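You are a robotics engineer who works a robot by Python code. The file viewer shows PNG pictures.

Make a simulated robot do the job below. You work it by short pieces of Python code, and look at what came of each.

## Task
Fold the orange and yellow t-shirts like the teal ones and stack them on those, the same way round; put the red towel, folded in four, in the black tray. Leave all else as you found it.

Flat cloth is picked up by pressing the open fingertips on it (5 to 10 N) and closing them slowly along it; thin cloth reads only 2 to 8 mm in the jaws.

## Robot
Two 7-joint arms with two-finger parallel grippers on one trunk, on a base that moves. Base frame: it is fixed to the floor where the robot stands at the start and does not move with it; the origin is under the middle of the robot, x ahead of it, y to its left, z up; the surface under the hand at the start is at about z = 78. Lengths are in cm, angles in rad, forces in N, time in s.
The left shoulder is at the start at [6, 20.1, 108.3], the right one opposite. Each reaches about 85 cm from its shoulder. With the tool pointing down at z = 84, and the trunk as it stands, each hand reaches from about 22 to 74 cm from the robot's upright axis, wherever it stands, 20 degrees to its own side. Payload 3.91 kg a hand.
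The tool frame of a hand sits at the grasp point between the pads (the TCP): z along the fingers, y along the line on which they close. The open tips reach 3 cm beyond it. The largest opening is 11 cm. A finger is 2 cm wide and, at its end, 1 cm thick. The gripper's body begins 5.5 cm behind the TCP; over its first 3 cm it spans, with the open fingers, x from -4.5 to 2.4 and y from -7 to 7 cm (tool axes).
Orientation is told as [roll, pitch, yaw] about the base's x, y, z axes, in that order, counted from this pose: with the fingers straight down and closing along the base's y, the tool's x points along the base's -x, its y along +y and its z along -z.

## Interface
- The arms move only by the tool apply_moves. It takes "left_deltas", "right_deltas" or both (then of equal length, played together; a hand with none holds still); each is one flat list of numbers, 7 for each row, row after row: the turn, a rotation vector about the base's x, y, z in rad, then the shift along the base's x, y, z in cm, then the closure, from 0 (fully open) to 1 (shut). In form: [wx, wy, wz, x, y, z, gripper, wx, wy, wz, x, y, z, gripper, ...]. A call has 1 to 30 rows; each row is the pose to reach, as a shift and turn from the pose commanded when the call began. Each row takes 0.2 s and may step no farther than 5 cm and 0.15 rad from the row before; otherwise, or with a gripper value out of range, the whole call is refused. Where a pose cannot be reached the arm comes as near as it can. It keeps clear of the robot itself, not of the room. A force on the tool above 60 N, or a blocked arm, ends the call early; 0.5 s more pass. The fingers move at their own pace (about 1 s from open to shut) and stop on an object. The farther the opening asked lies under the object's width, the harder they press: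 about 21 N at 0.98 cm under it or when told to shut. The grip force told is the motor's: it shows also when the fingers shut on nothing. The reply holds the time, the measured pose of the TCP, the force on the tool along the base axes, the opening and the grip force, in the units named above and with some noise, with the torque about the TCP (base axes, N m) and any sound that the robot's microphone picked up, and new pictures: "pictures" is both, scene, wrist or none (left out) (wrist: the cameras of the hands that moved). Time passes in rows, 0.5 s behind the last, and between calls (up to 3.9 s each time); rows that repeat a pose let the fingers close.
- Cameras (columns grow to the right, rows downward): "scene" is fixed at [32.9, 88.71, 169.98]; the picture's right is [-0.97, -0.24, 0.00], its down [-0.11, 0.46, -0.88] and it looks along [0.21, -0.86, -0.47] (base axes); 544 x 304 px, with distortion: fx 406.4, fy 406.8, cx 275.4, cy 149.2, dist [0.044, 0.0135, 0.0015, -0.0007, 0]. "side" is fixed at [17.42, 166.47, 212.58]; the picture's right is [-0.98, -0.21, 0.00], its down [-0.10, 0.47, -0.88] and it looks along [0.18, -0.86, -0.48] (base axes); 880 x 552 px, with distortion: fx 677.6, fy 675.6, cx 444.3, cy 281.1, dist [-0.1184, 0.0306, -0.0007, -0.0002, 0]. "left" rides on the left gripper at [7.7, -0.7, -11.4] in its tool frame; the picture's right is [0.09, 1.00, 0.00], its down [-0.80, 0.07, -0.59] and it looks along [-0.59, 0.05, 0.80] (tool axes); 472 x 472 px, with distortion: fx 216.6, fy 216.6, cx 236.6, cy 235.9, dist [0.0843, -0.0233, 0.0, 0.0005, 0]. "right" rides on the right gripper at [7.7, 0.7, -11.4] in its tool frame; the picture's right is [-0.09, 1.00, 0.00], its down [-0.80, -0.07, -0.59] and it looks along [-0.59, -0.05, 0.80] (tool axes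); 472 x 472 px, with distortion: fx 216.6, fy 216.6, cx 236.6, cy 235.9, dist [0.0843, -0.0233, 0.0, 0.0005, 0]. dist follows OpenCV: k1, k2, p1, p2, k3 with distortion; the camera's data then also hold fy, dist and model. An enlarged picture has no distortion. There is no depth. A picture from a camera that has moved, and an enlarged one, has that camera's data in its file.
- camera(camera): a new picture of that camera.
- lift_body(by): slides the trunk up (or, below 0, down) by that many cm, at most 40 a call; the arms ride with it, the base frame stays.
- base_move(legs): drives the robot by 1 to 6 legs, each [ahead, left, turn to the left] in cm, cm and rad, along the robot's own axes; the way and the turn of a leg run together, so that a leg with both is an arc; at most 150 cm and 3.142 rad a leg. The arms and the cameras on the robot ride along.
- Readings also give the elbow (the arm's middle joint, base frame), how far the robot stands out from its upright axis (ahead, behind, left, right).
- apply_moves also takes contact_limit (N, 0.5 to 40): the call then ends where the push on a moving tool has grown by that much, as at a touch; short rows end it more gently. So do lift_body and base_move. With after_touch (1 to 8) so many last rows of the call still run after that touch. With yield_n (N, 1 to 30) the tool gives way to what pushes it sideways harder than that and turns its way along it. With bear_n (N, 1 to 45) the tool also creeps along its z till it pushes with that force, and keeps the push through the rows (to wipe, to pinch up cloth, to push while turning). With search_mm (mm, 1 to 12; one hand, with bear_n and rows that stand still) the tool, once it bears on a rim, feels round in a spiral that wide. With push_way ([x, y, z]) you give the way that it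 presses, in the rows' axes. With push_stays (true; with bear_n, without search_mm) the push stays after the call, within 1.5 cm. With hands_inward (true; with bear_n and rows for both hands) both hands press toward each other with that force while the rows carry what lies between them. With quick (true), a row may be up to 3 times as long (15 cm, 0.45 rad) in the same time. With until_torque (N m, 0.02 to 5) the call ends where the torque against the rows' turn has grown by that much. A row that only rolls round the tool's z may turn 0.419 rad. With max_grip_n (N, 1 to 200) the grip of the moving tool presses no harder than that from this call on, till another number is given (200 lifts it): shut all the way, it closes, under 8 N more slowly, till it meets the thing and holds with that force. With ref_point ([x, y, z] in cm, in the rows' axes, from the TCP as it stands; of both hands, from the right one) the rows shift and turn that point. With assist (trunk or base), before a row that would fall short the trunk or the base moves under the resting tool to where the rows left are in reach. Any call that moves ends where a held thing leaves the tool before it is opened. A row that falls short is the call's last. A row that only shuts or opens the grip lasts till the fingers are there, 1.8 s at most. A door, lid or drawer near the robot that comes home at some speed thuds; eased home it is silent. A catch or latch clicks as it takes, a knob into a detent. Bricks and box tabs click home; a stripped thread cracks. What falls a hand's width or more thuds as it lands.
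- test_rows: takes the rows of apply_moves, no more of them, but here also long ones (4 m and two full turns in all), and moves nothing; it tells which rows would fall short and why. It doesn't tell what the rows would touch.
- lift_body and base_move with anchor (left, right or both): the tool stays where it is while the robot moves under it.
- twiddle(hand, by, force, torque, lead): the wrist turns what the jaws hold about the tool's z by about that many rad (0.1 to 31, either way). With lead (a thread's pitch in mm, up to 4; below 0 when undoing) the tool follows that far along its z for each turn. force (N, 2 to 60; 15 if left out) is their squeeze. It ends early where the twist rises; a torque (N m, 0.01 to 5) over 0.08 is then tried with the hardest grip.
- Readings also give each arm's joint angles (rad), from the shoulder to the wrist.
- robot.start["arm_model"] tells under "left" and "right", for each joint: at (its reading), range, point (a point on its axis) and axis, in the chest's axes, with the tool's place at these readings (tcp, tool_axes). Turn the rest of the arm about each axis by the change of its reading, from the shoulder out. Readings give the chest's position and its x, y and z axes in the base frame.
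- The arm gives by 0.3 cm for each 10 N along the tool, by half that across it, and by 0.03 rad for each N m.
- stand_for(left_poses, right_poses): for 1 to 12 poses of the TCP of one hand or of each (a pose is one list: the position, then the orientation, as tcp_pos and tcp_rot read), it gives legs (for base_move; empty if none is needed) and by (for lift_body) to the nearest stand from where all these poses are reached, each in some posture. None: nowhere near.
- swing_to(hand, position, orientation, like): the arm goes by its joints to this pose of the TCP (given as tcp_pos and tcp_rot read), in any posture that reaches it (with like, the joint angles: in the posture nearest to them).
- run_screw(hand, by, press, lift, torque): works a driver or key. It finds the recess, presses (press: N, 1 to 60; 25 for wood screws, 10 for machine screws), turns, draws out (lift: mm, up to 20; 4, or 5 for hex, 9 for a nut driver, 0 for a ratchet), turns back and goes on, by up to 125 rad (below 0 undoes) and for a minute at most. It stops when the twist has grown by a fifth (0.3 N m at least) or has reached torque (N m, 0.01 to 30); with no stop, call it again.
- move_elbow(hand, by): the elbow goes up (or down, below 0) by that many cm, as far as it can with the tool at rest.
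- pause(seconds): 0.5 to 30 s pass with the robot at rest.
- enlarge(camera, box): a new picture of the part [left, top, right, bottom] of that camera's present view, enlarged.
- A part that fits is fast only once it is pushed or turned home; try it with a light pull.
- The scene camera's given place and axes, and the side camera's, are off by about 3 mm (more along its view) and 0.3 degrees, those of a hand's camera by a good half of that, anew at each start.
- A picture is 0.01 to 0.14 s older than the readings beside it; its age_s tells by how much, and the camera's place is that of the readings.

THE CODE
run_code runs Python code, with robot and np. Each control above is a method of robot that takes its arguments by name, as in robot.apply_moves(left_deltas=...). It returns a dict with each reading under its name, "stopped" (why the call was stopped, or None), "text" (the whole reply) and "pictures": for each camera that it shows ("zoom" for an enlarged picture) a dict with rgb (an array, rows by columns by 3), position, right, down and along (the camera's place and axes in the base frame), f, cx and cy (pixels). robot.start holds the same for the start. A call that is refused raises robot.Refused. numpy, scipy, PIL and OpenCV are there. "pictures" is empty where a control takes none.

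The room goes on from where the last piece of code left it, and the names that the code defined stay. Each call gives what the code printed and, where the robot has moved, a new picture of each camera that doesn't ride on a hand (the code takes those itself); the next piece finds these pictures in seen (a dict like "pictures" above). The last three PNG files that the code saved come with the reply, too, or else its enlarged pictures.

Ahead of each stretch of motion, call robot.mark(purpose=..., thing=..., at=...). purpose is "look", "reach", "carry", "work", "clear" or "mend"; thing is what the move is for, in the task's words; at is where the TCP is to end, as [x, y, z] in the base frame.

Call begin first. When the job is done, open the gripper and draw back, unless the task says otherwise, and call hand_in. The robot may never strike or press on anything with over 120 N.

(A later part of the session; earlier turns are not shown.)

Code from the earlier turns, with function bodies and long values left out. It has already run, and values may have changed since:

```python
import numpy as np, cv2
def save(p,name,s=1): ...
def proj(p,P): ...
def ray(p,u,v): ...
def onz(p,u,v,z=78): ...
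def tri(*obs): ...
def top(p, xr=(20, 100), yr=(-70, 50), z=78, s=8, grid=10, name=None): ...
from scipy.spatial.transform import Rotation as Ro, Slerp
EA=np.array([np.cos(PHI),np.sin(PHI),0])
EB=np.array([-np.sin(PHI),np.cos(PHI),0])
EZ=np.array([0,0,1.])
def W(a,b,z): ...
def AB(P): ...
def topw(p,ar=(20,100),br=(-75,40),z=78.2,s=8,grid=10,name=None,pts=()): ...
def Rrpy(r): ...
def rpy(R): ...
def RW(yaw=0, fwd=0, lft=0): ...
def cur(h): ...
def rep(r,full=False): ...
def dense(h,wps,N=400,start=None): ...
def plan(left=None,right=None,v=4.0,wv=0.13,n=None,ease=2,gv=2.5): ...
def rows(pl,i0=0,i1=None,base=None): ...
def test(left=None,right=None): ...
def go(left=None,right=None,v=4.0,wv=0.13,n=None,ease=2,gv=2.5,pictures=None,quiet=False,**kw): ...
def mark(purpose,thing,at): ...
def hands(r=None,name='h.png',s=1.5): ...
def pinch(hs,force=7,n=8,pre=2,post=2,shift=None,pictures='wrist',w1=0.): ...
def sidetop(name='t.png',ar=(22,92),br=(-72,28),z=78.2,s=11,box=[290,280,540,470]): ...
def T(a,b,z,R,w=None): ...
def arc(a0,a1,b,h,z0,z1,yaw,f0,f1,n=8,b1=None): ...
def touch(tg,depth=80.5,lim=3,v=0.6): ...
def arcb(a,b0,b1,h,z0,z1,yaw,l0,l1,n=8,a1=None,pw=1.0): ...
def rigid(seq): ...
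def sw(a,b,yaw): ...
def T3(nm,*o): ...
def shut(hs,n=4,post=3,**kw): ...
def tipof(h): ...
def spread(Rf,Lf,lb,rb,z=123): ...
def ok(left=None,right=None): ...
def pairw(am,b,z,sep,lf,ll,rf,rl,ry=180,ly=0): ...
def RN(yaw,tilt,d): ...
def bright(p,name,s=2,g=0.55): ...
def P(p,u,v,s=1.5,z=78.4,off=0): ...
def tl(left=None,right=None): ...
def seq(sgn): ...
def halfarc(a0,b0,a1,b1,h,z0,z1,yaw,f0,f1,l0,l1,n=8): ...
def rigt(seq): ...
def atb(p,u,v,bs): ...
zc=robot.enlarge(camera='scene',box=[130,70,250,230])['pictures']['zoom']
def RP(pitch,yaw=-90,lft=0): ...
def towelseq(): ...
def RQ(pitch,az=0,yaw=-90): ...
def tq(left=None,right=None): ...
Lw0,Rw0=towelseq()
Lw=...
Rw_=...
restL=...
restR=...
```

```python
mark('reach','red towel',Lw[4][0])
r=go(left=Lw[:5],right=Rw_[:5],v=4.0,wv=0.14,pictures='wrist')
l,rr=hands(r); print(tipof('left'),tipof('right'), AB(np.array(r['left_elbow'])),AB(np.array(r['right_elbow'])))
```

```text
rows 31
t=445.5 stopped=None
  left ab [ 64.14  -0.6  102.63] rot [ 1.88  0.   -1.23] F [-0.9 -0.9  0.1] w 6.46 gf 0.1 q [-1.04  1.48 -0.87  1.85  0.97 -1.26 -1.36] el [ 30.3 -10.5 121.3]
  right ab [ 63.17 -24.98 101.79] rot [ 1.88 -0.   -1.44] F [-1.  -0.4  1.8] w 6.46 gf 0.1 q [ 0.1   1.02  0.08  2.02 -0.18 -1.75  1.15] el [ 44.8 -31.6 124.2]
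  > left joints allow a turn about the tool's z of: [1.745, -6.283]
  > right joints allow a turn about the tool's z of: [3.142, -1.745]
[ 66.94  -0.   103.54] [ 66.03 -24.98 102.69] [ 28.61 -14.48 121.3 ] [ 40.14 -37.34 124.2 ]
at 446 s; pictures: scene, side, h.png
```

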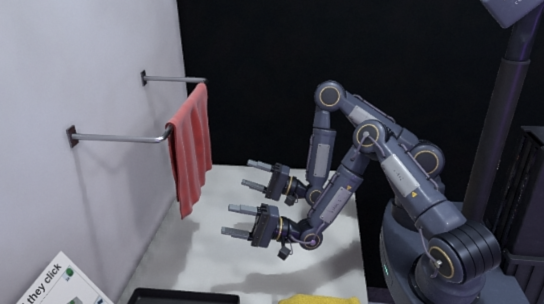

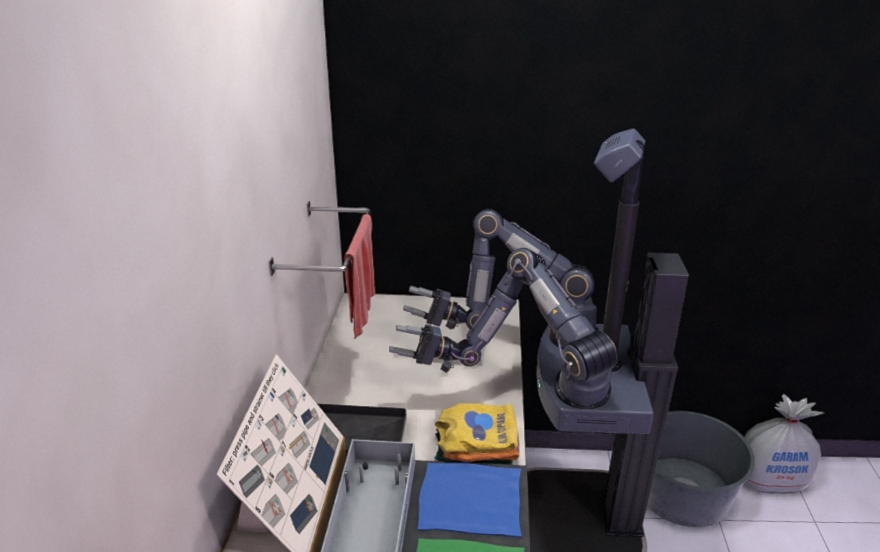

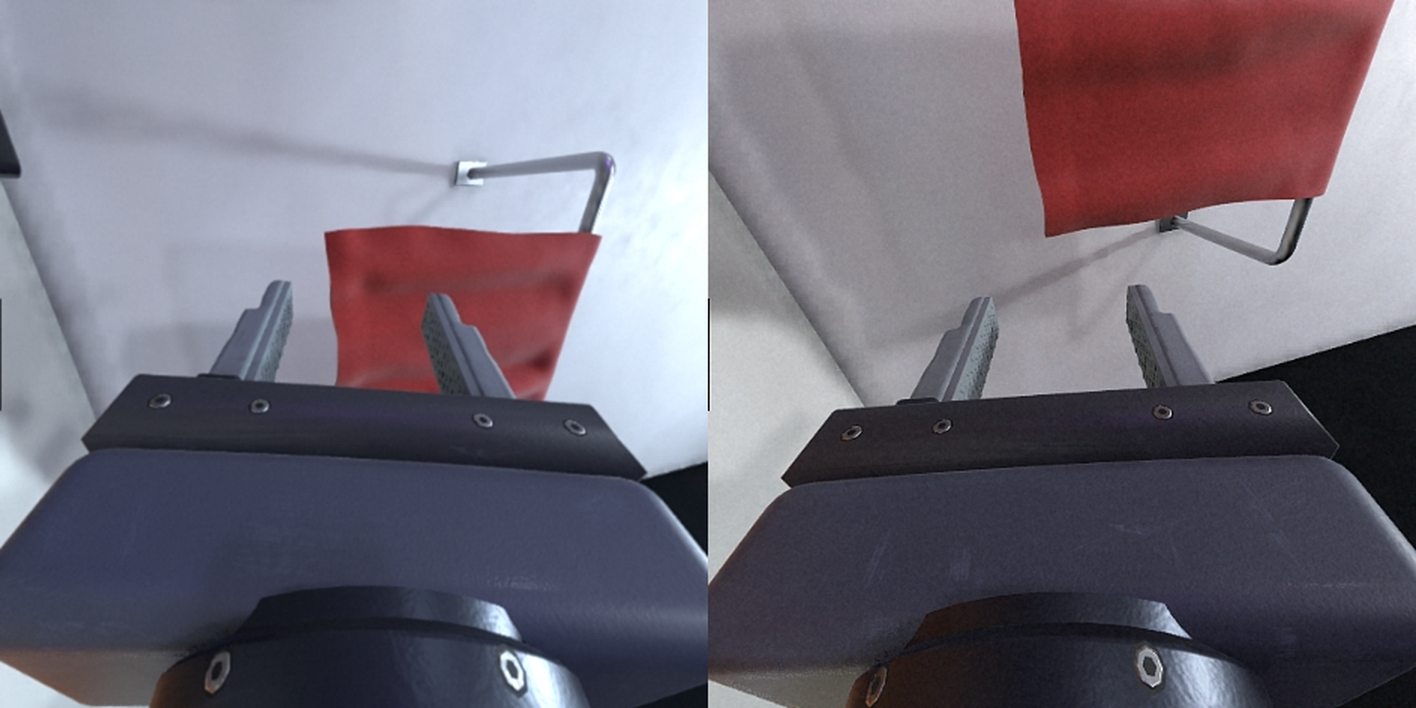

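```python
zs=robot.enlarge(camera='side',box=[320,200,400,345])['pictures']['zoom']; save(zs,'b.png',1.5)
CL=T3('L',(l,325/1.5,232/1.5),(zs,630/1.5,786/1.5),(zc,614/2.4,686/2.4))
CR=T3('R',(rr,(1045-708)/1.5,236/1.5),(zs,745/1.5,540/1.5),(zc,752/2.4,453/2.4))
T3('Ltop',(l,600/1.5,236/1.5),(zs,618/1.5,318/1.5))
def ata(p,u,v,a):
    d=ray(p,u,v); o=p['position']; return AB(o+d*(a-AB(o)[0])/(d@EA)).round(1)
print(ata(rr,(1325-708)/1.5,194/1.5,77.2))
# hem waves: side-camera hem points cut with z of the hem
for u,v in ((630,786),(640,775),(660,764),(674,752),(674,722),(695,700),(706,675),(705,632),(718,618),(722,552),(742,543)):
    print(u,v,AB(onz(zs,u/1.5,v/1.5,102.6)).round(1))
```

```text
L [ 77.65   2.49 104.48] [0.04 0.25 0.24]
R [ 76.24 -24.23 103.99] [0.46 0.46 0.03]
Ltop [ 76.79   1.81 130.8 ] [0.11 0.11]
[ 77.2 -26.  130.9]
630 786 [ 78.5  -0.  102.6]
640 775 [ 78.2  -1.1 102.6]
660 764 [ 77.3  -2.2 102.6]
674 752 [ 76.8  -3.4 102.6]
674 722 [ 77.3  -6.3 102.6]
695 700 [ 76.6  -8.5 102.6]
706 675 [ 76.5 -11.1 102.6]
705 632 [ 77.3 -15.5 102.6]
718 618 [ 76.8 -17.  102.6]
722 552 [ 77.9 -24.3 102.6]
742 543 [ 76.9 -25.4 102.6]
at 446 s; pictures: b.png
```

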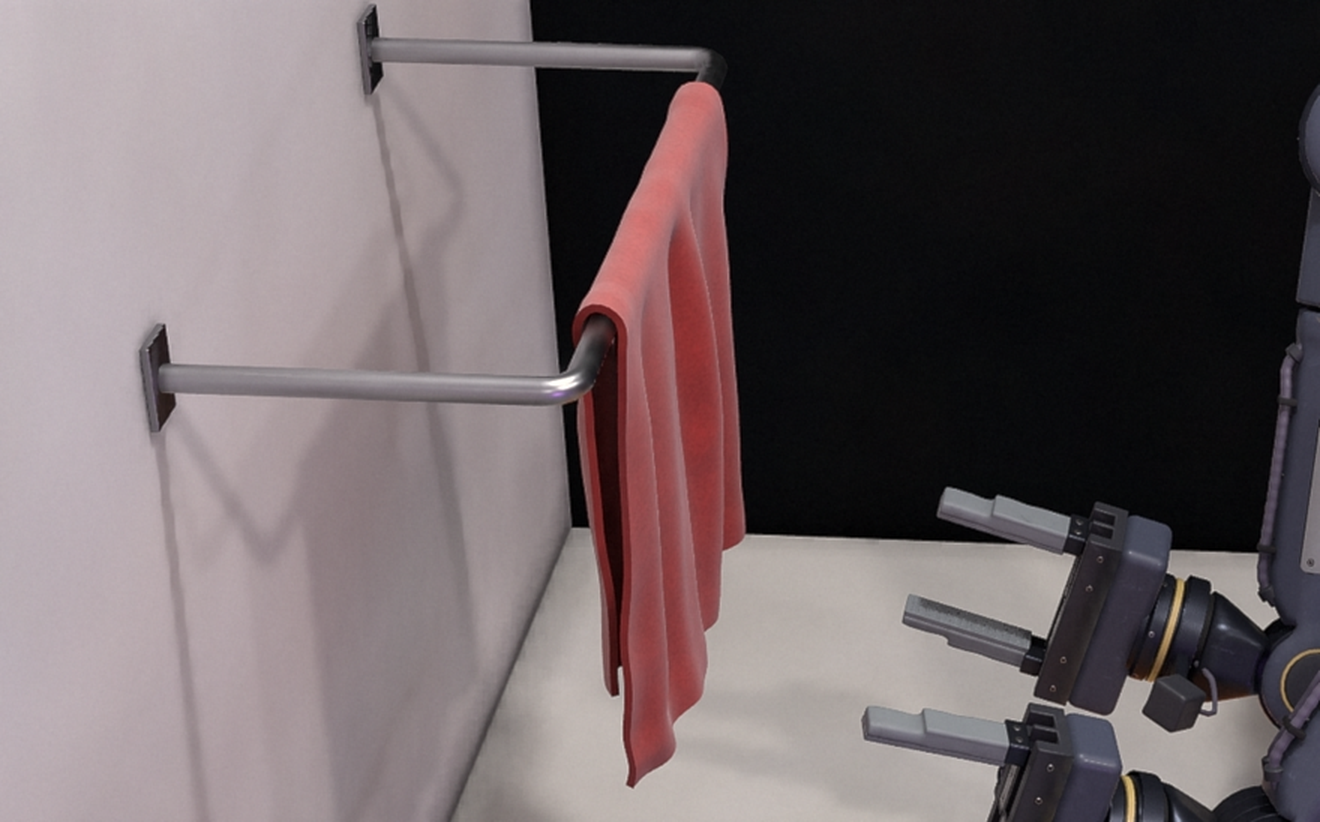

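```python
for a_ in (76,76.5,77,77.5,78): print(ata(rr,(1045-708)/1.5,236/1.5,a_),ata(rr,(1041-708)/1.5,190/1.5,a_),ata(l,331/1.5,280/1.5,a_))
for u,v in ((630,786),(640,775),(660,764),(674,752),(674,722),(695,700),(706,675),(705,632),(718,618),(722,552),(742,543),(746,533)):
    print(u,v,AB(onz(zs,u/1.5,v/1.5,104.4)).round(1))
print('back hem',atb(zs,615/1.5,695/1.5,(1,2,3)))
```

```text
[ 76.  -24.4 104.3] [ 76.  -21.5 104.4] [ 76.   -0.7 104.5]
[ 76.5 -24.6 104.4] [ 76.5 -21.6 104.5] [ 76.5  -0.8 104.6]
[ 77.  -24.7 104.6] [ 77.  -21.7 104.7] [ 77.   -0.9 104.8]
[ 77.5 -24.9 104.7] [ 77.5 -21.7 104.8] [ 77.5  -1.  104.9]
[ 78.  -25.  104.8] [ 78.  -21.8 104.9] [ 78.   -1.2 105. ]
630 786 [ 77.8   2.6 104.4]
640 775 [ 77.5   1.6 104.4]
660 764 [ 76.7   0.5 104.4]
674 752 [ 76.2  -0.7 104.4]
674 722 [ 76.7  -3.5 104.4]
695 700 [ 76.   -5.7 104.4]
706 675 [ 75.8  -8.2 104.4]
705 632 [ 76.7 -12.6 104.4]
718 618 [ 76.2 -14.1 104.4]
722 552 [ 77.2 -21.2 104.4]
742 543 [ 76.3 -22.3 104.4]
746 533 [ 76.2 -23.5 104.4]
back hem [[78.6, 1.0, 108.8], [78.4, 2.0, 109.5], [78.2, 3.0, 110.1]]
at 446 s; pictures: none, as the robot has not moved
```

```python
Lw=[T(72.6,0.4,103.9,RQ(126,10),6.5),T(75.6,0.8,105,RQ(135,10),6.5),T(78.2,1.1,107.4,RQ(135,10),6.5)]
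Rw_=[T(71.7,-23.8,103.6,RQ(126),6.5),T(74.7,-23.3,104.9,RQ(135),6.5),T(77.3,-23.2,107.3,RQ(135),6.5)]
restL=[T(68,-1,114,RQ(90)),T(60,-3,126,RQ(60)),T(54,-4,142,RQ(50)),T(62,-4,128,RQ(45)),T(37,-4,104,RP(15)),T(48,-4,97,RP(0)),T(59,-4,80,RP(-15))]
restR=[T(68,-26,114,RQ(90)),T(60,-29,126,RQ(60)),T(54,-30,142,RQ(50)),T(62,-30,128,RQ(45)),T(37,-30,104,RP(15)),T(48,-30,97,RP(0)),T(59,-30,80,RP(-15))]
print(tq(Lw+restL,Rw_+restR))
mark('reach','red towel',Lw[-1][0])
if ok(Lw,Rw_):
    r=go(left=Lw,right=Rw_,v=2.2,wv=0.1,pictures='wrist')
    l,rr=hands(r); print(tipof('left'),tipof('right'), AB(np.array(r['left_elbow'])),AB(np.array(r['right_elbow'])))
    zs=robot.enlarge(camera='side',box=[330,270,450,380])['pictures']['zoom']; save(zs,'b.png',1.5)
```

```text
every row is in reach
rows 9
t=447.8 stopped=None
  left ab [ 76.16   0.72 105.2 ] rot [ 2.36 -0.   -1.26] F [-1.  -0.5  0.2] w 6.46 gf 0.2 q [-0.64  1.73 -1.06  1.13  1.03 -1.46 -1.48] el [ 39.1  -3.7 110.3]
  right ab [ 75.16 -23.14 105.23] rot [ 2.36 -0.   -1.44] F [-1.1 -0.7  2. ] w 6.46 gf 0.1 q [ 0.06  1.33  0.07  1.27 -0.33 -1.77  1.23] el [ 48.3 -27.  115.5]
  > left joints allow a turn about the tool's z of: [1.571, -5.411]
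  > right joints allow a turn about the tool's z of: [2.094, -3.491]
[ 78.25   1.1  107.32] [ 77.27 -23.14 107.36] [ 38.25  -8.93 110.3 ] [ 44.23 -33.26 115.5 ]
at 448 s; pictures: scene, side, h.png, b.png
```

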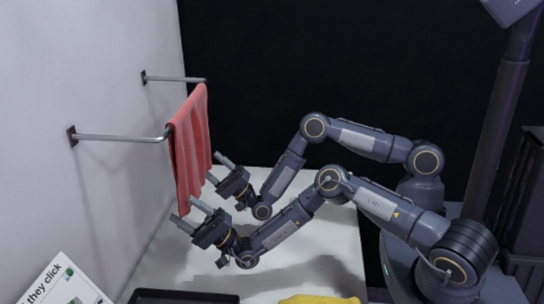

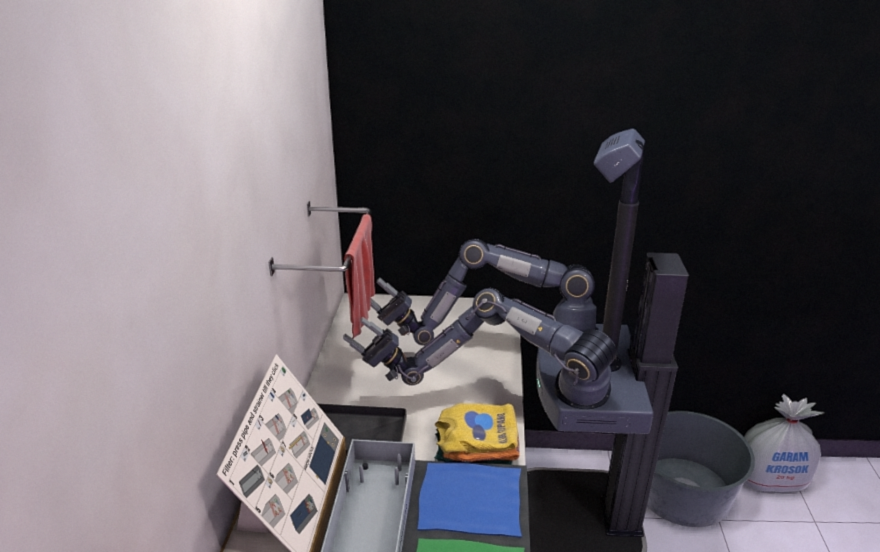

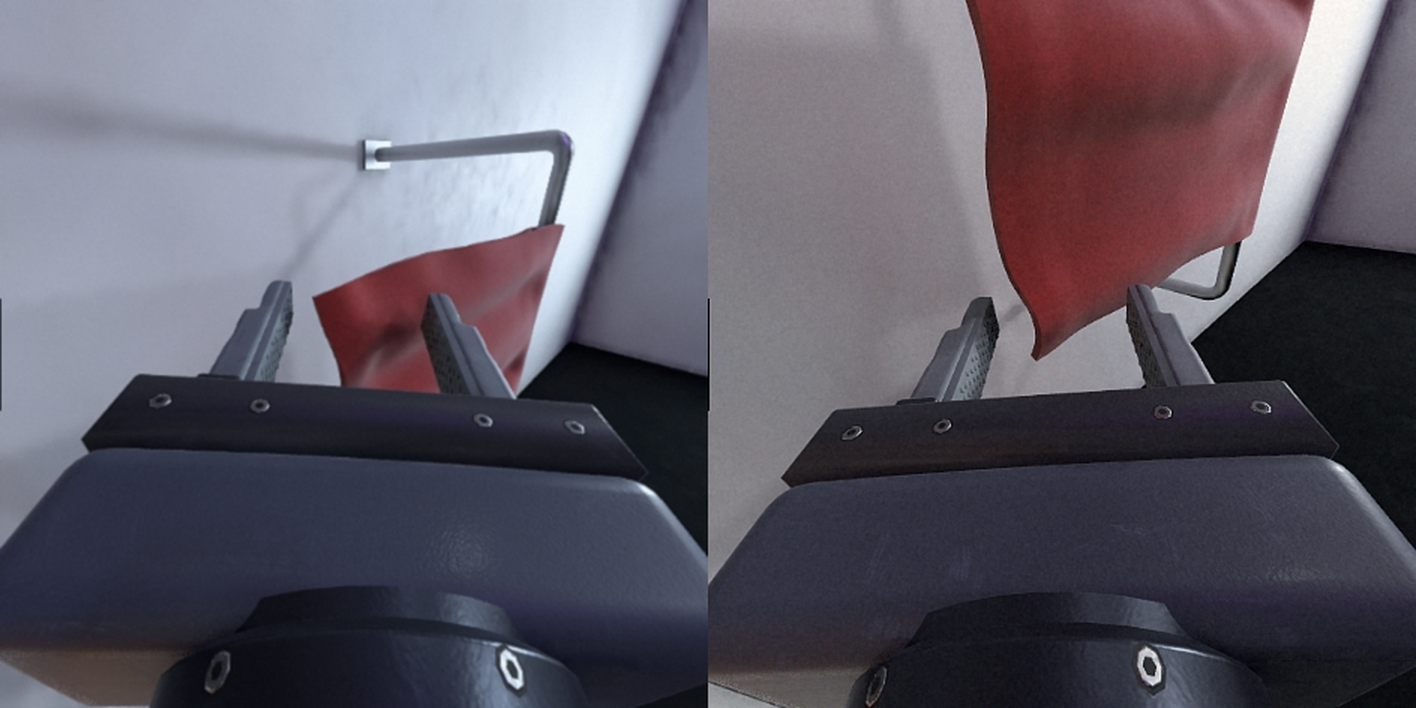

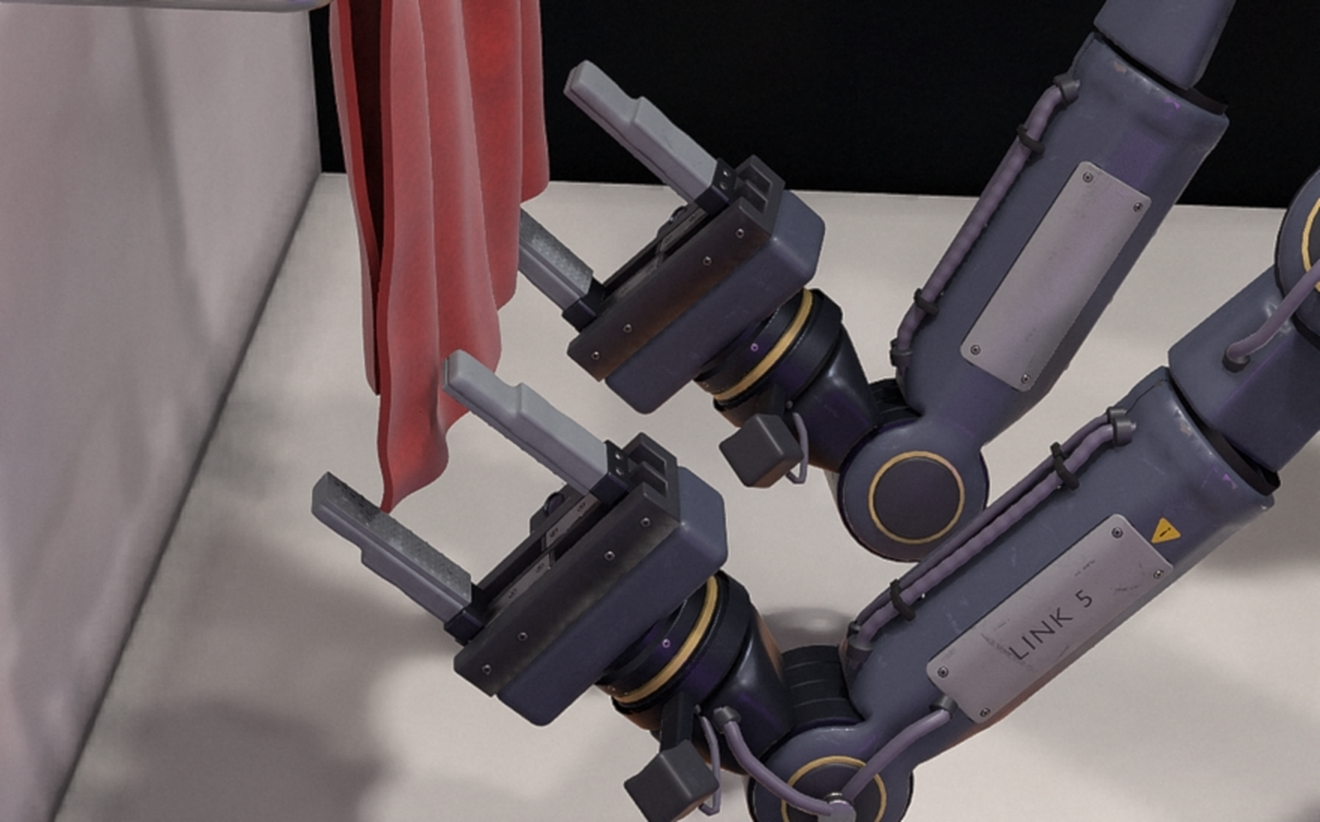

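```python
print(ata(l,313/1.5,298/1.5,77.7),ata(rr,(1037-708)/1.5,360/1.5,76.4),ata(rr,(1037-708)/1.5,360/1.5,77))
r=shut(['left','right'],n=8,post=2,pictures='wrist')
l,rr=hands(r)
zs=robot.enlarge(camera='side',box=[330,270,450,380])['pictures']['zoom']; save(zs,'b.png',1.5)
```

```text
[ 77.7   2.4 104.3] [ 76.4 -24.3 104.4] [ 77.  -24.9 104.9]
t=466.4 stopped=None
  left ab [ 76.16   0.76 105.25] rot [ 2.36 -0.   -1.26] F [-1.1 -0.5 -0.1] w 0.38 gf 20.7 q [-0.64  1.73 -1.06  1.13  1.03 -1.46 -1.48] el [ 39.1  -3.6 110.3]
  right ab [ 75.19 -23.22 105.18] rot [ 2.36  0.   -1.44] F [-1.  -0.1  2.5] w 0.32 gf 17.0 q [ 0.07  1.33  0.07  1.27 -0.33 -1.77  1.23] el [ 48.3 -27.  115.5]
  > left joints allow a turn about the tool's z of: [1.571, -5.411]
  > right joints allow a turn about the tool's z of: [2.094, -3.491]
at 467 s; pictures: scene, side, h.png, b.png
```

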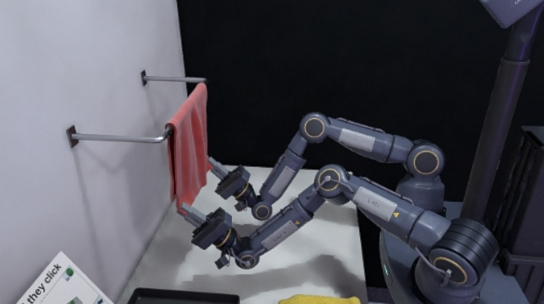

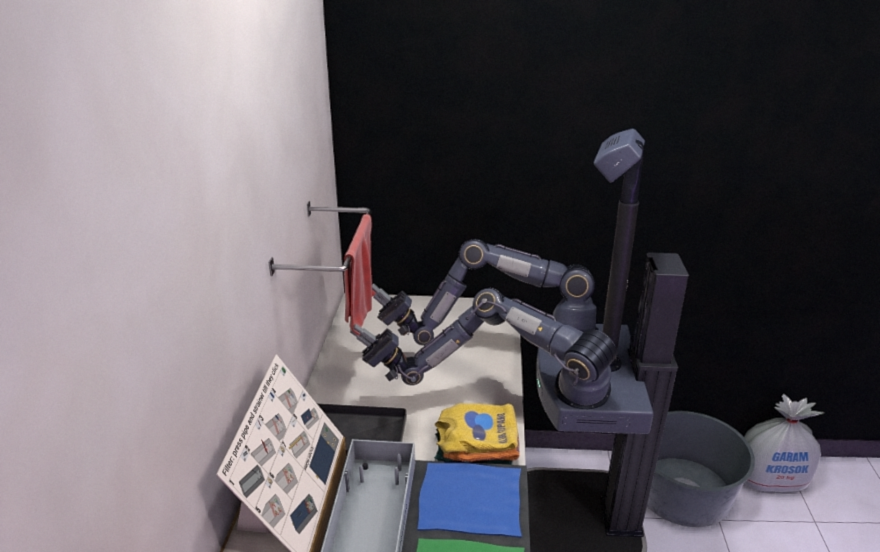

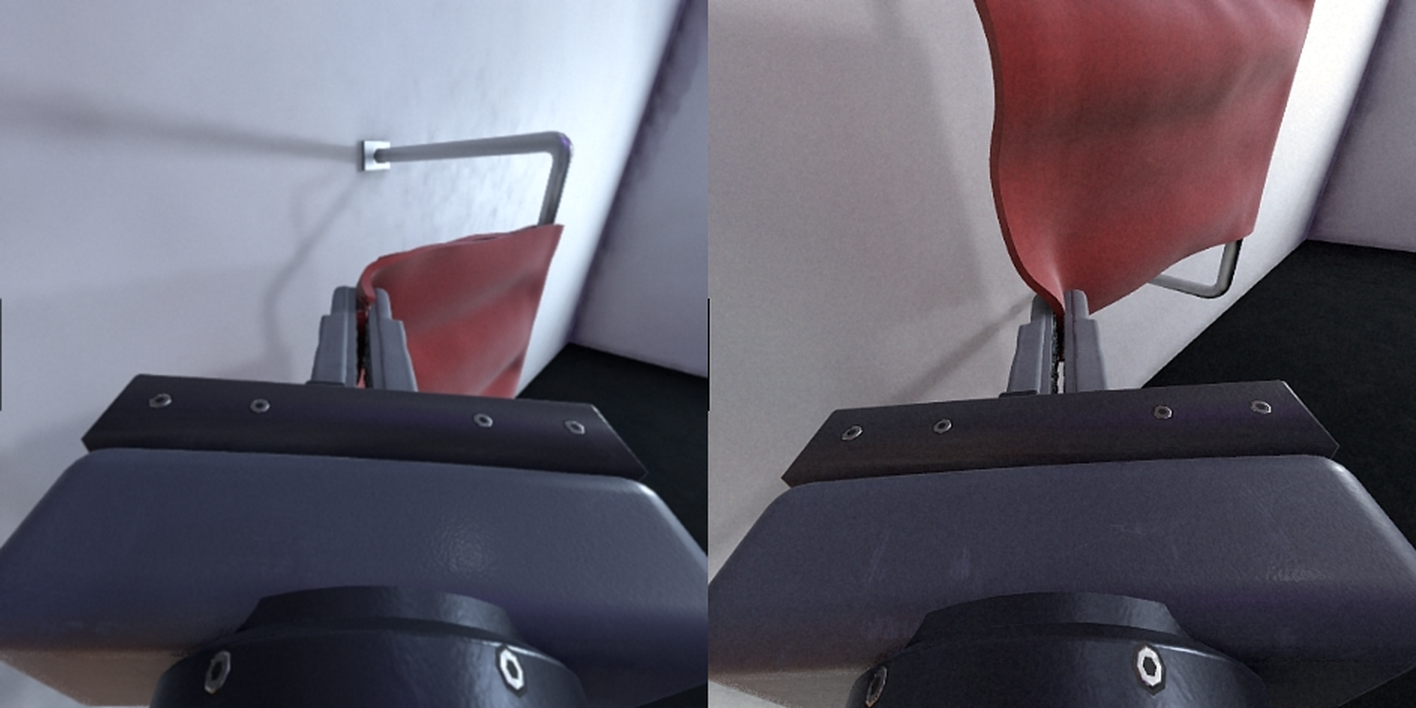

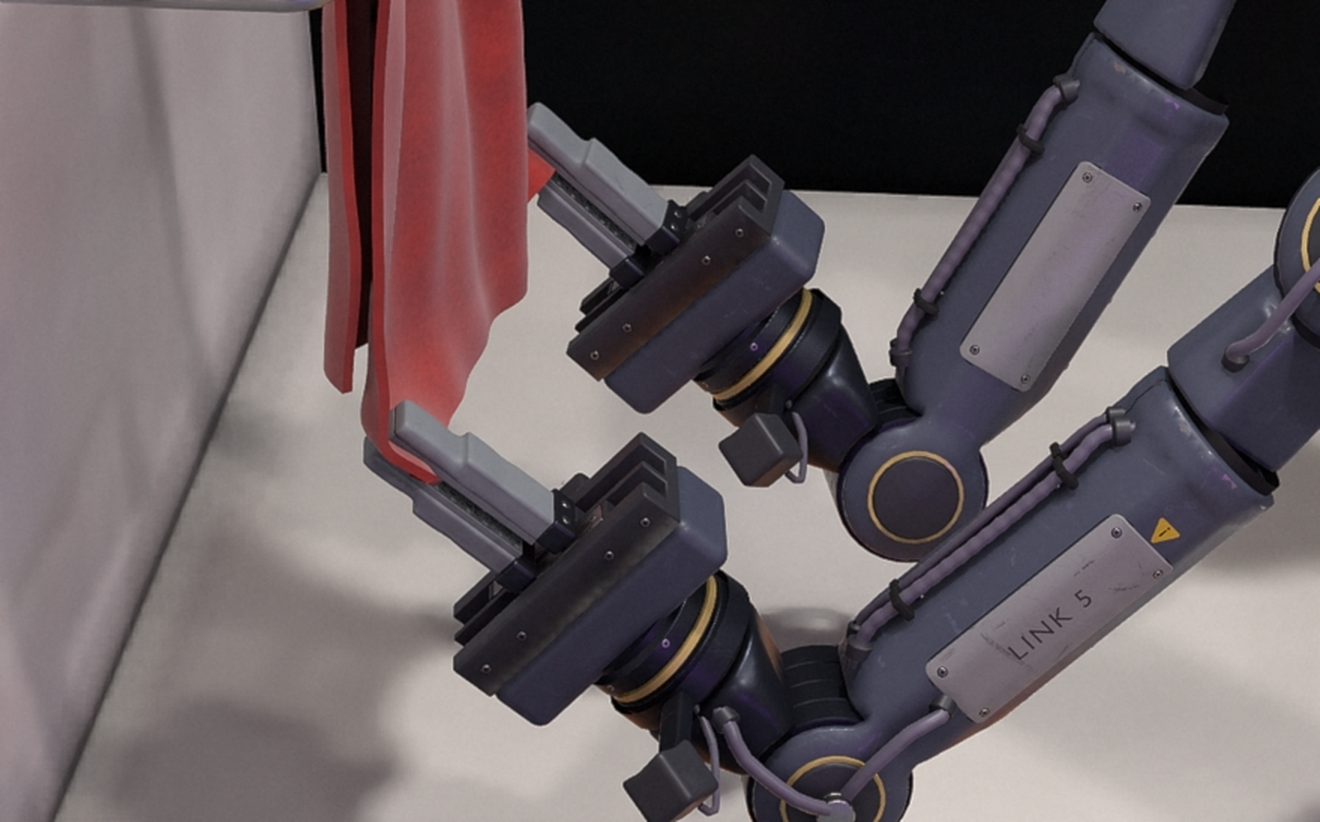

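```python
s=robot.camera(camera='side'); save(s['pictures']['side'],'side.png',1.5)
c=robot.camera(camera='scene'); save(c['pictures']['scene'],'scene.png',2)
print(tipof('left'),tipof('right'))
```

```text
[ 78.25   1.13 107.37] [ 77.3  -23.23 107.31]
at 467 s; pictures: side.png, scene.png
```

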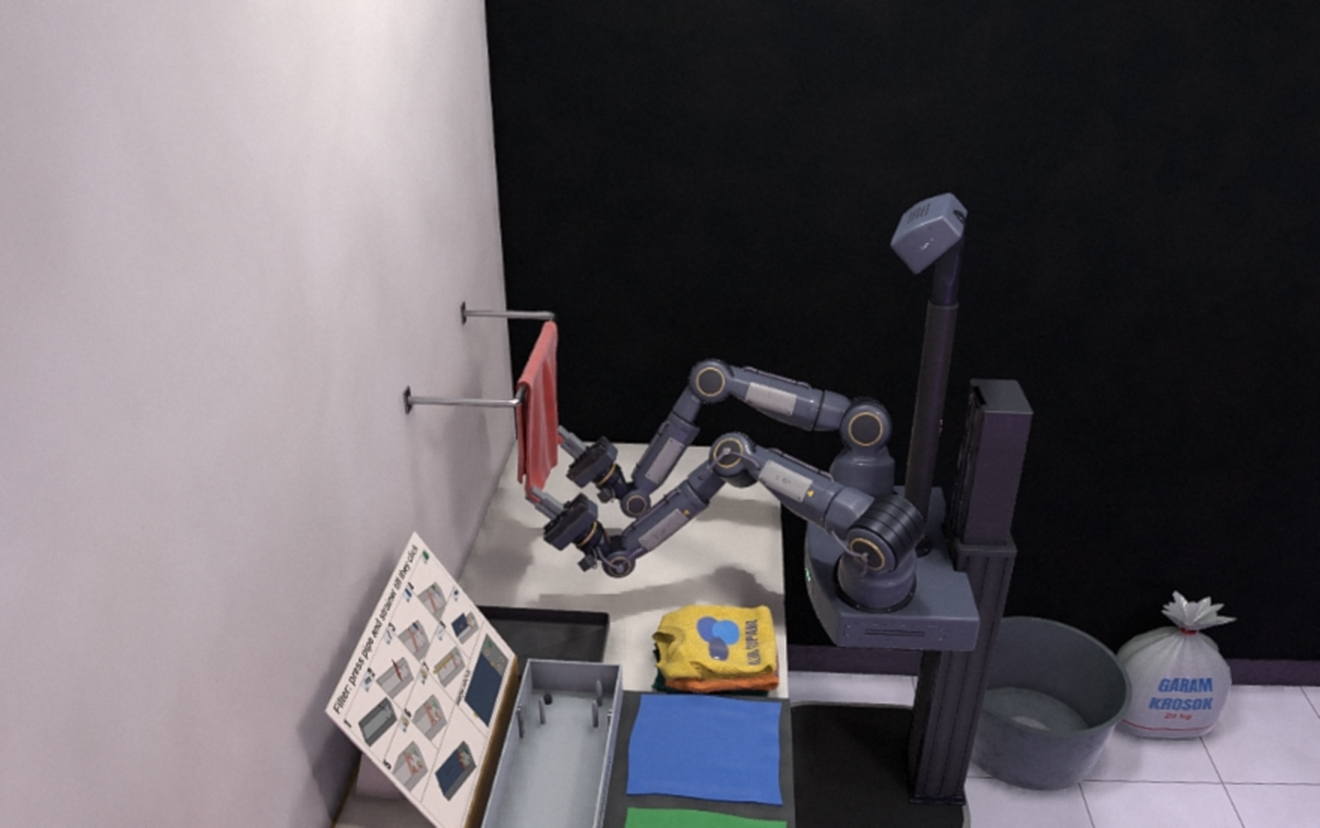

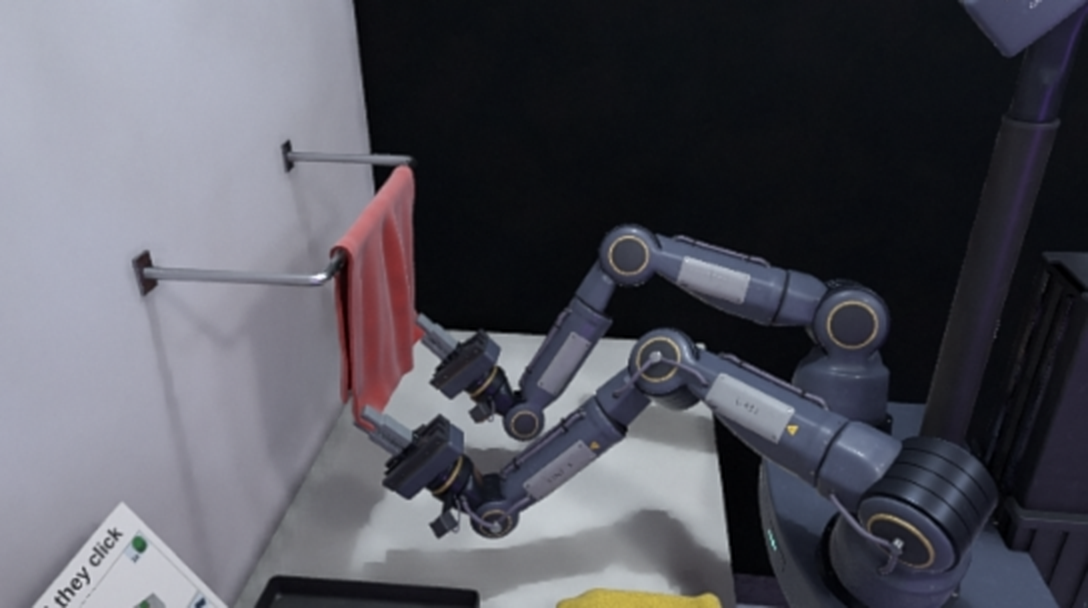

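```python
def both(seq,sep=25.0):
    L=[];Rr=[]
    for s in seq:
        a,bc,z,p=s[:4]; sp=s[4] if len(s)>4 else sep
        L.append(T(a,bc+sp/2,z,RQ(p))); Rr.append(T(a,bc-sp/2,z,RQ(p)))
    return L,Rr
for seq in [[(68,-13,114,90),(58,-15.5,126,62),(48,-17,137,55),(43,-17,141,55)],
            [(68,-13,114,90),(58,-15.5,126,62),(48,-17,133,50),(41,-17,135,45)],
            [(68,-13,114,90),(58,-15.5,126,62),(50,-17,140,60),(46,-17,150,70)]]:
    L,Rr=both(seq); print(seq, ok(L,Rr))
    L,Rr=both(seq+[(60,-17,130,45),(60,-17,122,40),(37,-17,104,15),(48,-17,97,0),(59,-17,80,-15)]); print(tq(L,Rr))
```

```text
NOT OK: left hand would fall short: row 11, 12, 13, 14, 15, 16, 17 (row 11: joint 7 at its end (1 is at the shoulder); short by 4.4 cm and 0.14 rad; another posture of the arm reaches the last pose; with assist the robot looks for a place from which the rows are in reach)
[(68, -13, 114, 90), (58, -15.5, 126, 62), (48, -17, 137, 55), (43, -17, 141, 55)] False
left hand would fall short: row 2, 3, 4, 5, 6, 7, 8, 9 (row 2: joint 7 at its end (1 is at the shoulder)
NOT OK: left hand would fall short: row 10, 11, 12, 13, 14, 15, 16 (row 10: joint 7 at its end (1 is at the shoulder); short by 1.7 cm and 0.052 rad; another posture of the arm reaches the last pose; with assist the robot looks for a place from which the rows are in reach)
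[(68, -13, 114, 90), (58, -15.5, 126, 62), (48, -17, 133, 50), (41, -17, 135, 45)] False
left hand would fall short: row 2, 3, 4, 5, 6, 7, 8, 9 (row 2: joint 7 at its end (1 is at the shoulder)
NOT OK: left hand would fall short: row 10, 11, 12, 13, 14, 15, 16, 17, 18 (row 10: joint 7 at its end (1 is at the shoulder); short by 0.5 cm and 0.017 rad; another posture of the arm reaches the last pose; with assist the robot looks for a place from which the rows are in reach)
[(68, -13, 114, 90), (58, -15.5, 126, 62), (50, -17, 140, 60), (46, -17, 150, 70)] False
left hand would fall short: row 2, 3, 4, 5, 6, 7, 8, 9 (row 2: joint 7 at its end (1 is at the shoulder)
at 467 s; pictures: scene, side
```

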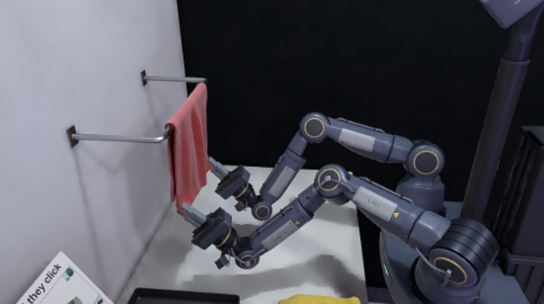

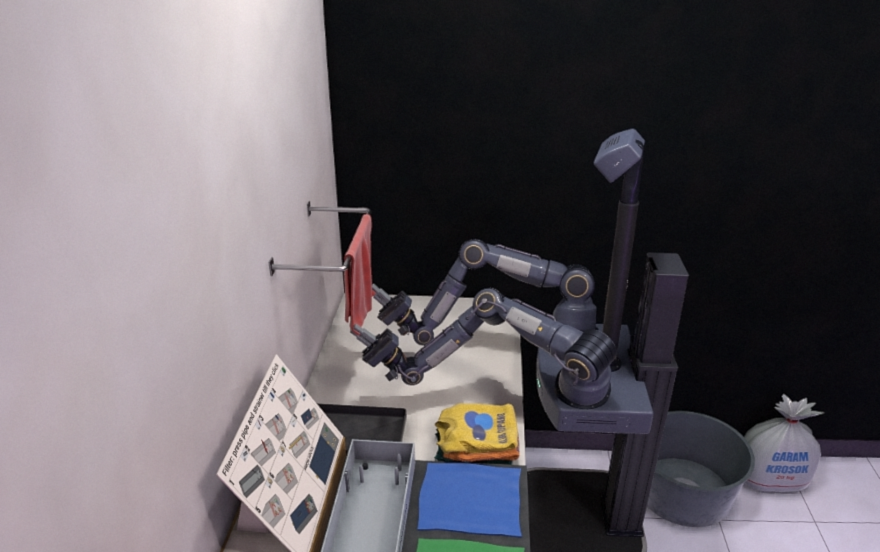

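```python
def okq(left=None,right=None):
    pl=plan(left,right,v=4.5,wv=0.14); N=len(list(pl.values())[0][0]); pl=plan(left,right,v=4.5,wv=0.14,n=min(30,N))
    t=robot.test_rows(**rows(pl))['text']
    return 'OK' if t.startswith('every row') else ' | '.join(x.split(';')[0]+';'+x.split(';')[1] for x in t.split('\n') if ';' in x)
def both2(seq,sep=25.0):
    L=[];Rr=[]
    for s in seq:
        a,bc,z,p=s[:4]; azl=s[4] if len(s)>4 else 0; azr=s[5] if len(s)>5 else 0
        L.append(T(a,bc+sep/2,z,RQ(p,azl))); Rr.append(T(a,bc-sep/2,z,RQ(p,azr)))
    return L,Rr
base=[(68,-13.5,114,90),(60,-15.5,126,60),(54,-16.5,142,50)]
print(okq(*both2(base)))
for az in (-15,-8,0,8,15):
  for seq in [[(68,-13.5,114,90,az),(60,-15.5,126,60,az),(50,-16.5,136,50,az),(43,-17,140,48,az/2)],
              [(68,-13.5,112,85,az),(57,-15.5,120,50,az),(47,-16.5,130,42,az),(42,-17,136,42,az/2)],
              [(68,-13.5,118,110,az),(56,-15.5,130,90,az),(47,-16.5,138,80,az),(43,-17,140,70,az/2)]]:
    print(az,seq[1],okq(*both2(seq)))
```

```text
OK
-15 (60, -15.5, 126, 60, -15) OK
-15 (57, -15.5, 120, 50, -15) OK
-15 (56, -15.5, 130, 90, -15) left hand would fall short: row 13 (row 13: the arm would meet the robot's body; short by 0.9 cm and 0.017 rad
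-8 (60, -15.5, 126, 60, -8) OK
-8 (57, -15.5, 120, 50, -8) OK
-8 (56, -15.5, 130, 90, -8) left hand would fall short: row 12, 13, 14 (row 12: the arm would meet the robot's body; short by 3.4 cm and 0.07 rad
0 (60, -15.5, 126, 60, 0) OK
0 (57, -15.5, 120, 50, 0) OK
0 (56, -15.5, 130, 90, 0) left hand would fall short: row 11, 12, 13, 14 (row 11: joint 7 at its end (1 is at the shoulder); short by 3.2 cm and 0.052 rad
8 (60, -15.5, 126, 60, 8) left hand would fall short: row 17 (row 17: the arm would meet the robot's body; short by 1.3 cm and 0.017 rad
8 (57, -15.5, 120, 50, 8) left hand would fall short: row 13, 18 (row 13: the arm would meet the robot's body; short by 3.1 cm and 0.035 rad
8 (56, -15.5, 130, 90, 8) left hand would fall short: row 11, 12, 13, 14 (row 11: joint 7 at its end (1 is at the shoulder); short by 2.0 cm and 0.035 rad
15 (60, -15.5, 126, 60, 15) left hand would fall short: row 17 (row 17: the arm would meet the robot's body; short by 0.6 cm and 0.017 rad
15 (57, -15.5, 120, 50, 15) left hand would fall short: row 13, 18 (row 13: the arm would meet the robot's body; short by 4.2 cm and 0.035 rad
15 (56, -15.5, 130, 90, 15) left hand would fall short: row 11, 12, 13, 14 (row 11: joint 7 at its end (1 is at the shoulder); short by 2.4 cm and 0.035 rad
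at 467 s; pictures: scene, side
```

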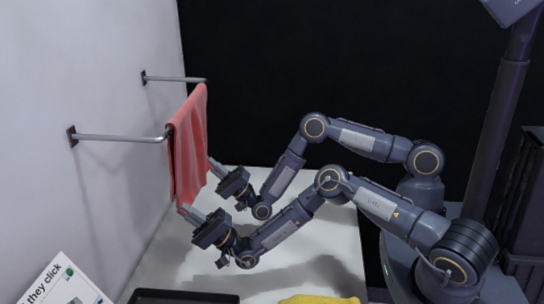

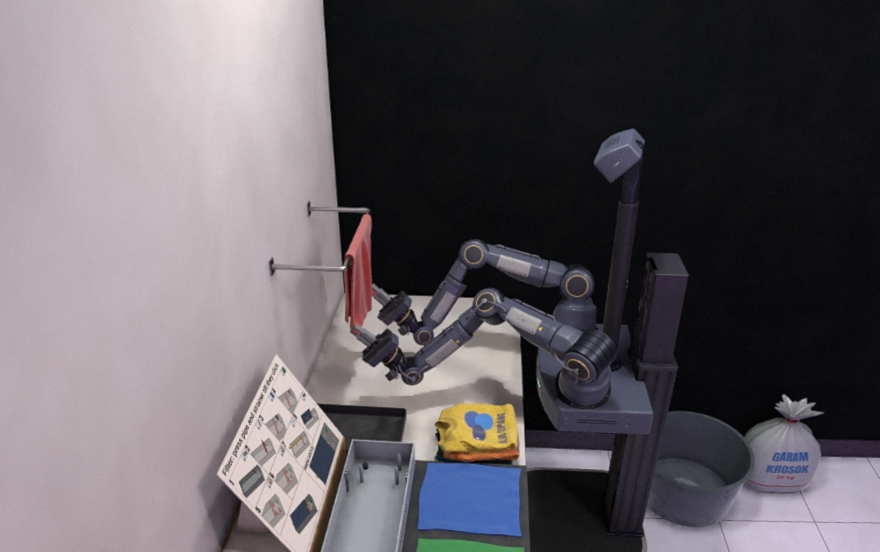

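```python
seq=[(68,-13,114,90,-8),(60,-15,126,60,-8),(50,-16.5,136,50,-8),(42,-17,141,50,-5)]
L,Rr=both2(seq,25.0)
print(okq(L,Rr))
L2,R2=both2(seq+[(52,-17,134,45,-3),(61,-17,126,42),(60,-17,122,40),(37,-17,104,15),(48,-17,97,0),(59,-17,80,-15)]); print(tq(L2,R2))
if okq(L,Rr)=='OK':
    mark('carry','red towel',(L[-1][0]+Rr[-1][0])/2)
    r=go(L,Rr,v=3.2,wv=0.12,pictures='wrist'); hands(r)
```

```text
OK
every row is in reach
rows 22
t=472.2 stopped=None
  left ab [ 39.65  -4.36 143.  ] rot [ 0.88  0.   -1.53] F [-0.2 -0.4 -0.1] w 0.35 gf 20.7 q [-2.25  0.6  -1.9   1.32  0.03  1.28 -1.3 ] el [ -1.6   7.3 139.8]
  right ab [ 39.7  -29.52 142.94] rot [ 0.88  0.   -1.43] F [ 0.1 -0.5  0.1] w 0.3 gf 16.3 q [-0.41 -0.29  0.3   1.43  2.48 -1.42 -1.11] el [  8.5 -42.4 137.7]
  > left joints allow a turn about the tool's z of: [1.571, -1.222]
  > right joints allow a turn about the tool's z of: [4.363, -1.92]
at 472 s; pictures: scene, side, h.png
```

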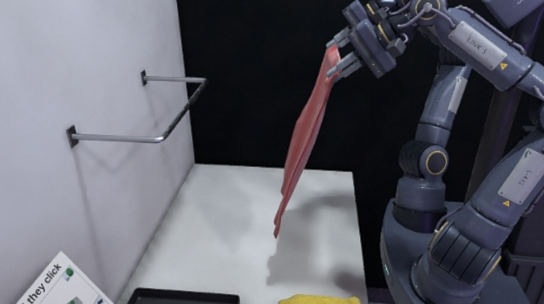

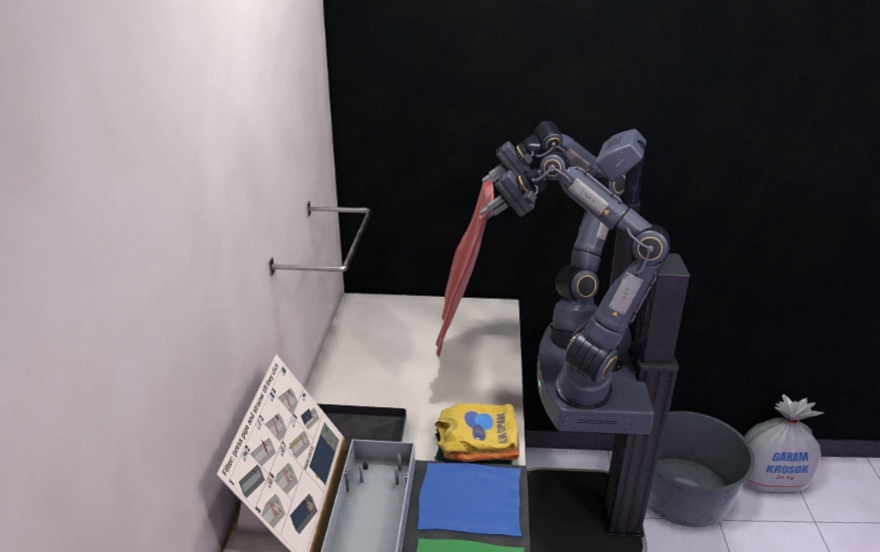

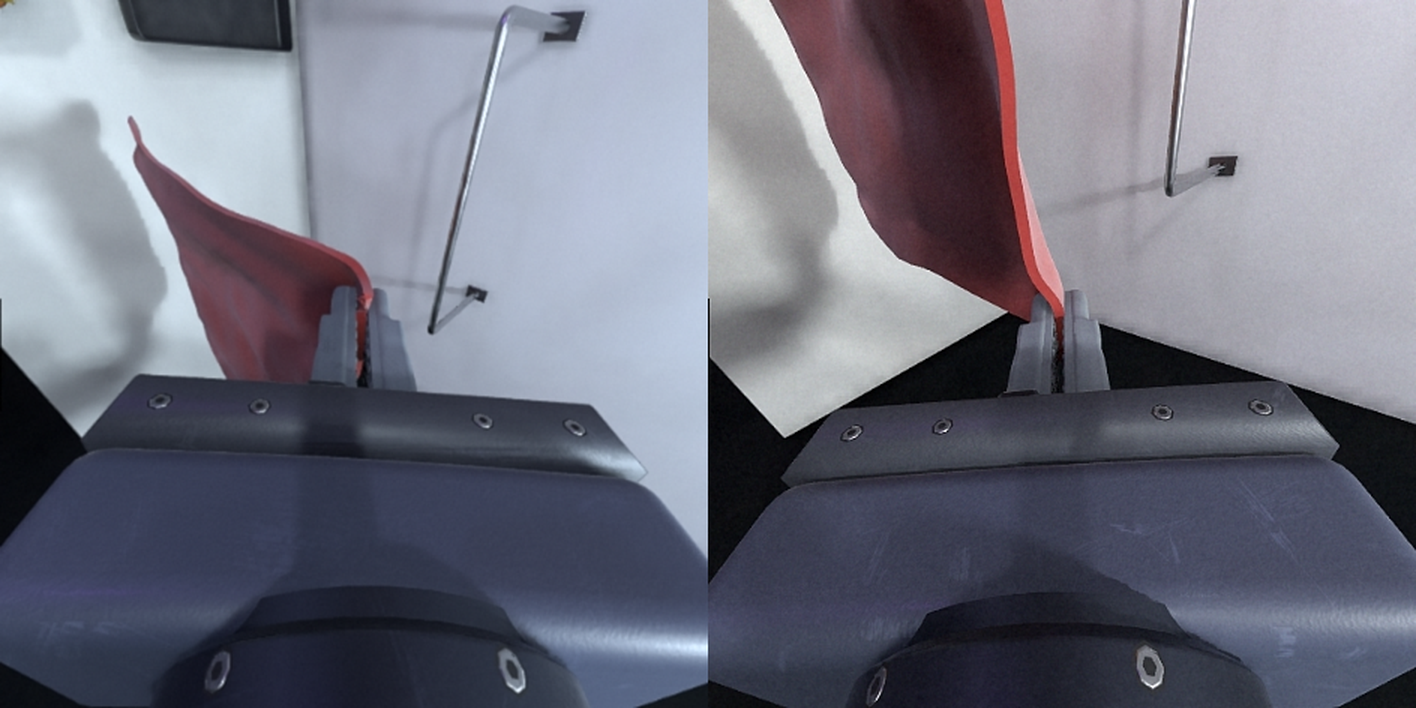

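```python
z1=robot.enlarge(camera='side',box=[380,150,600,420])['pictures']['zoom']; save(z1,'z1.png',1)
z2=robot.enlarge(camera='scene',box=[220,10,440,290])['pictures']['zoom']; save(z2,'z2.png',1)
l,rr=hands(); print(z1['rgb'].shape,z2['rgb'].shape,tipof('left'),tipof('right'))
```

```text
(548, 880, 3) (307, 544, 3) [ 41.95  -4.57 141.08] [ 42.   -29.5  141.02]
at 478 s; pictures: z1.png, z2.png, h.png
```

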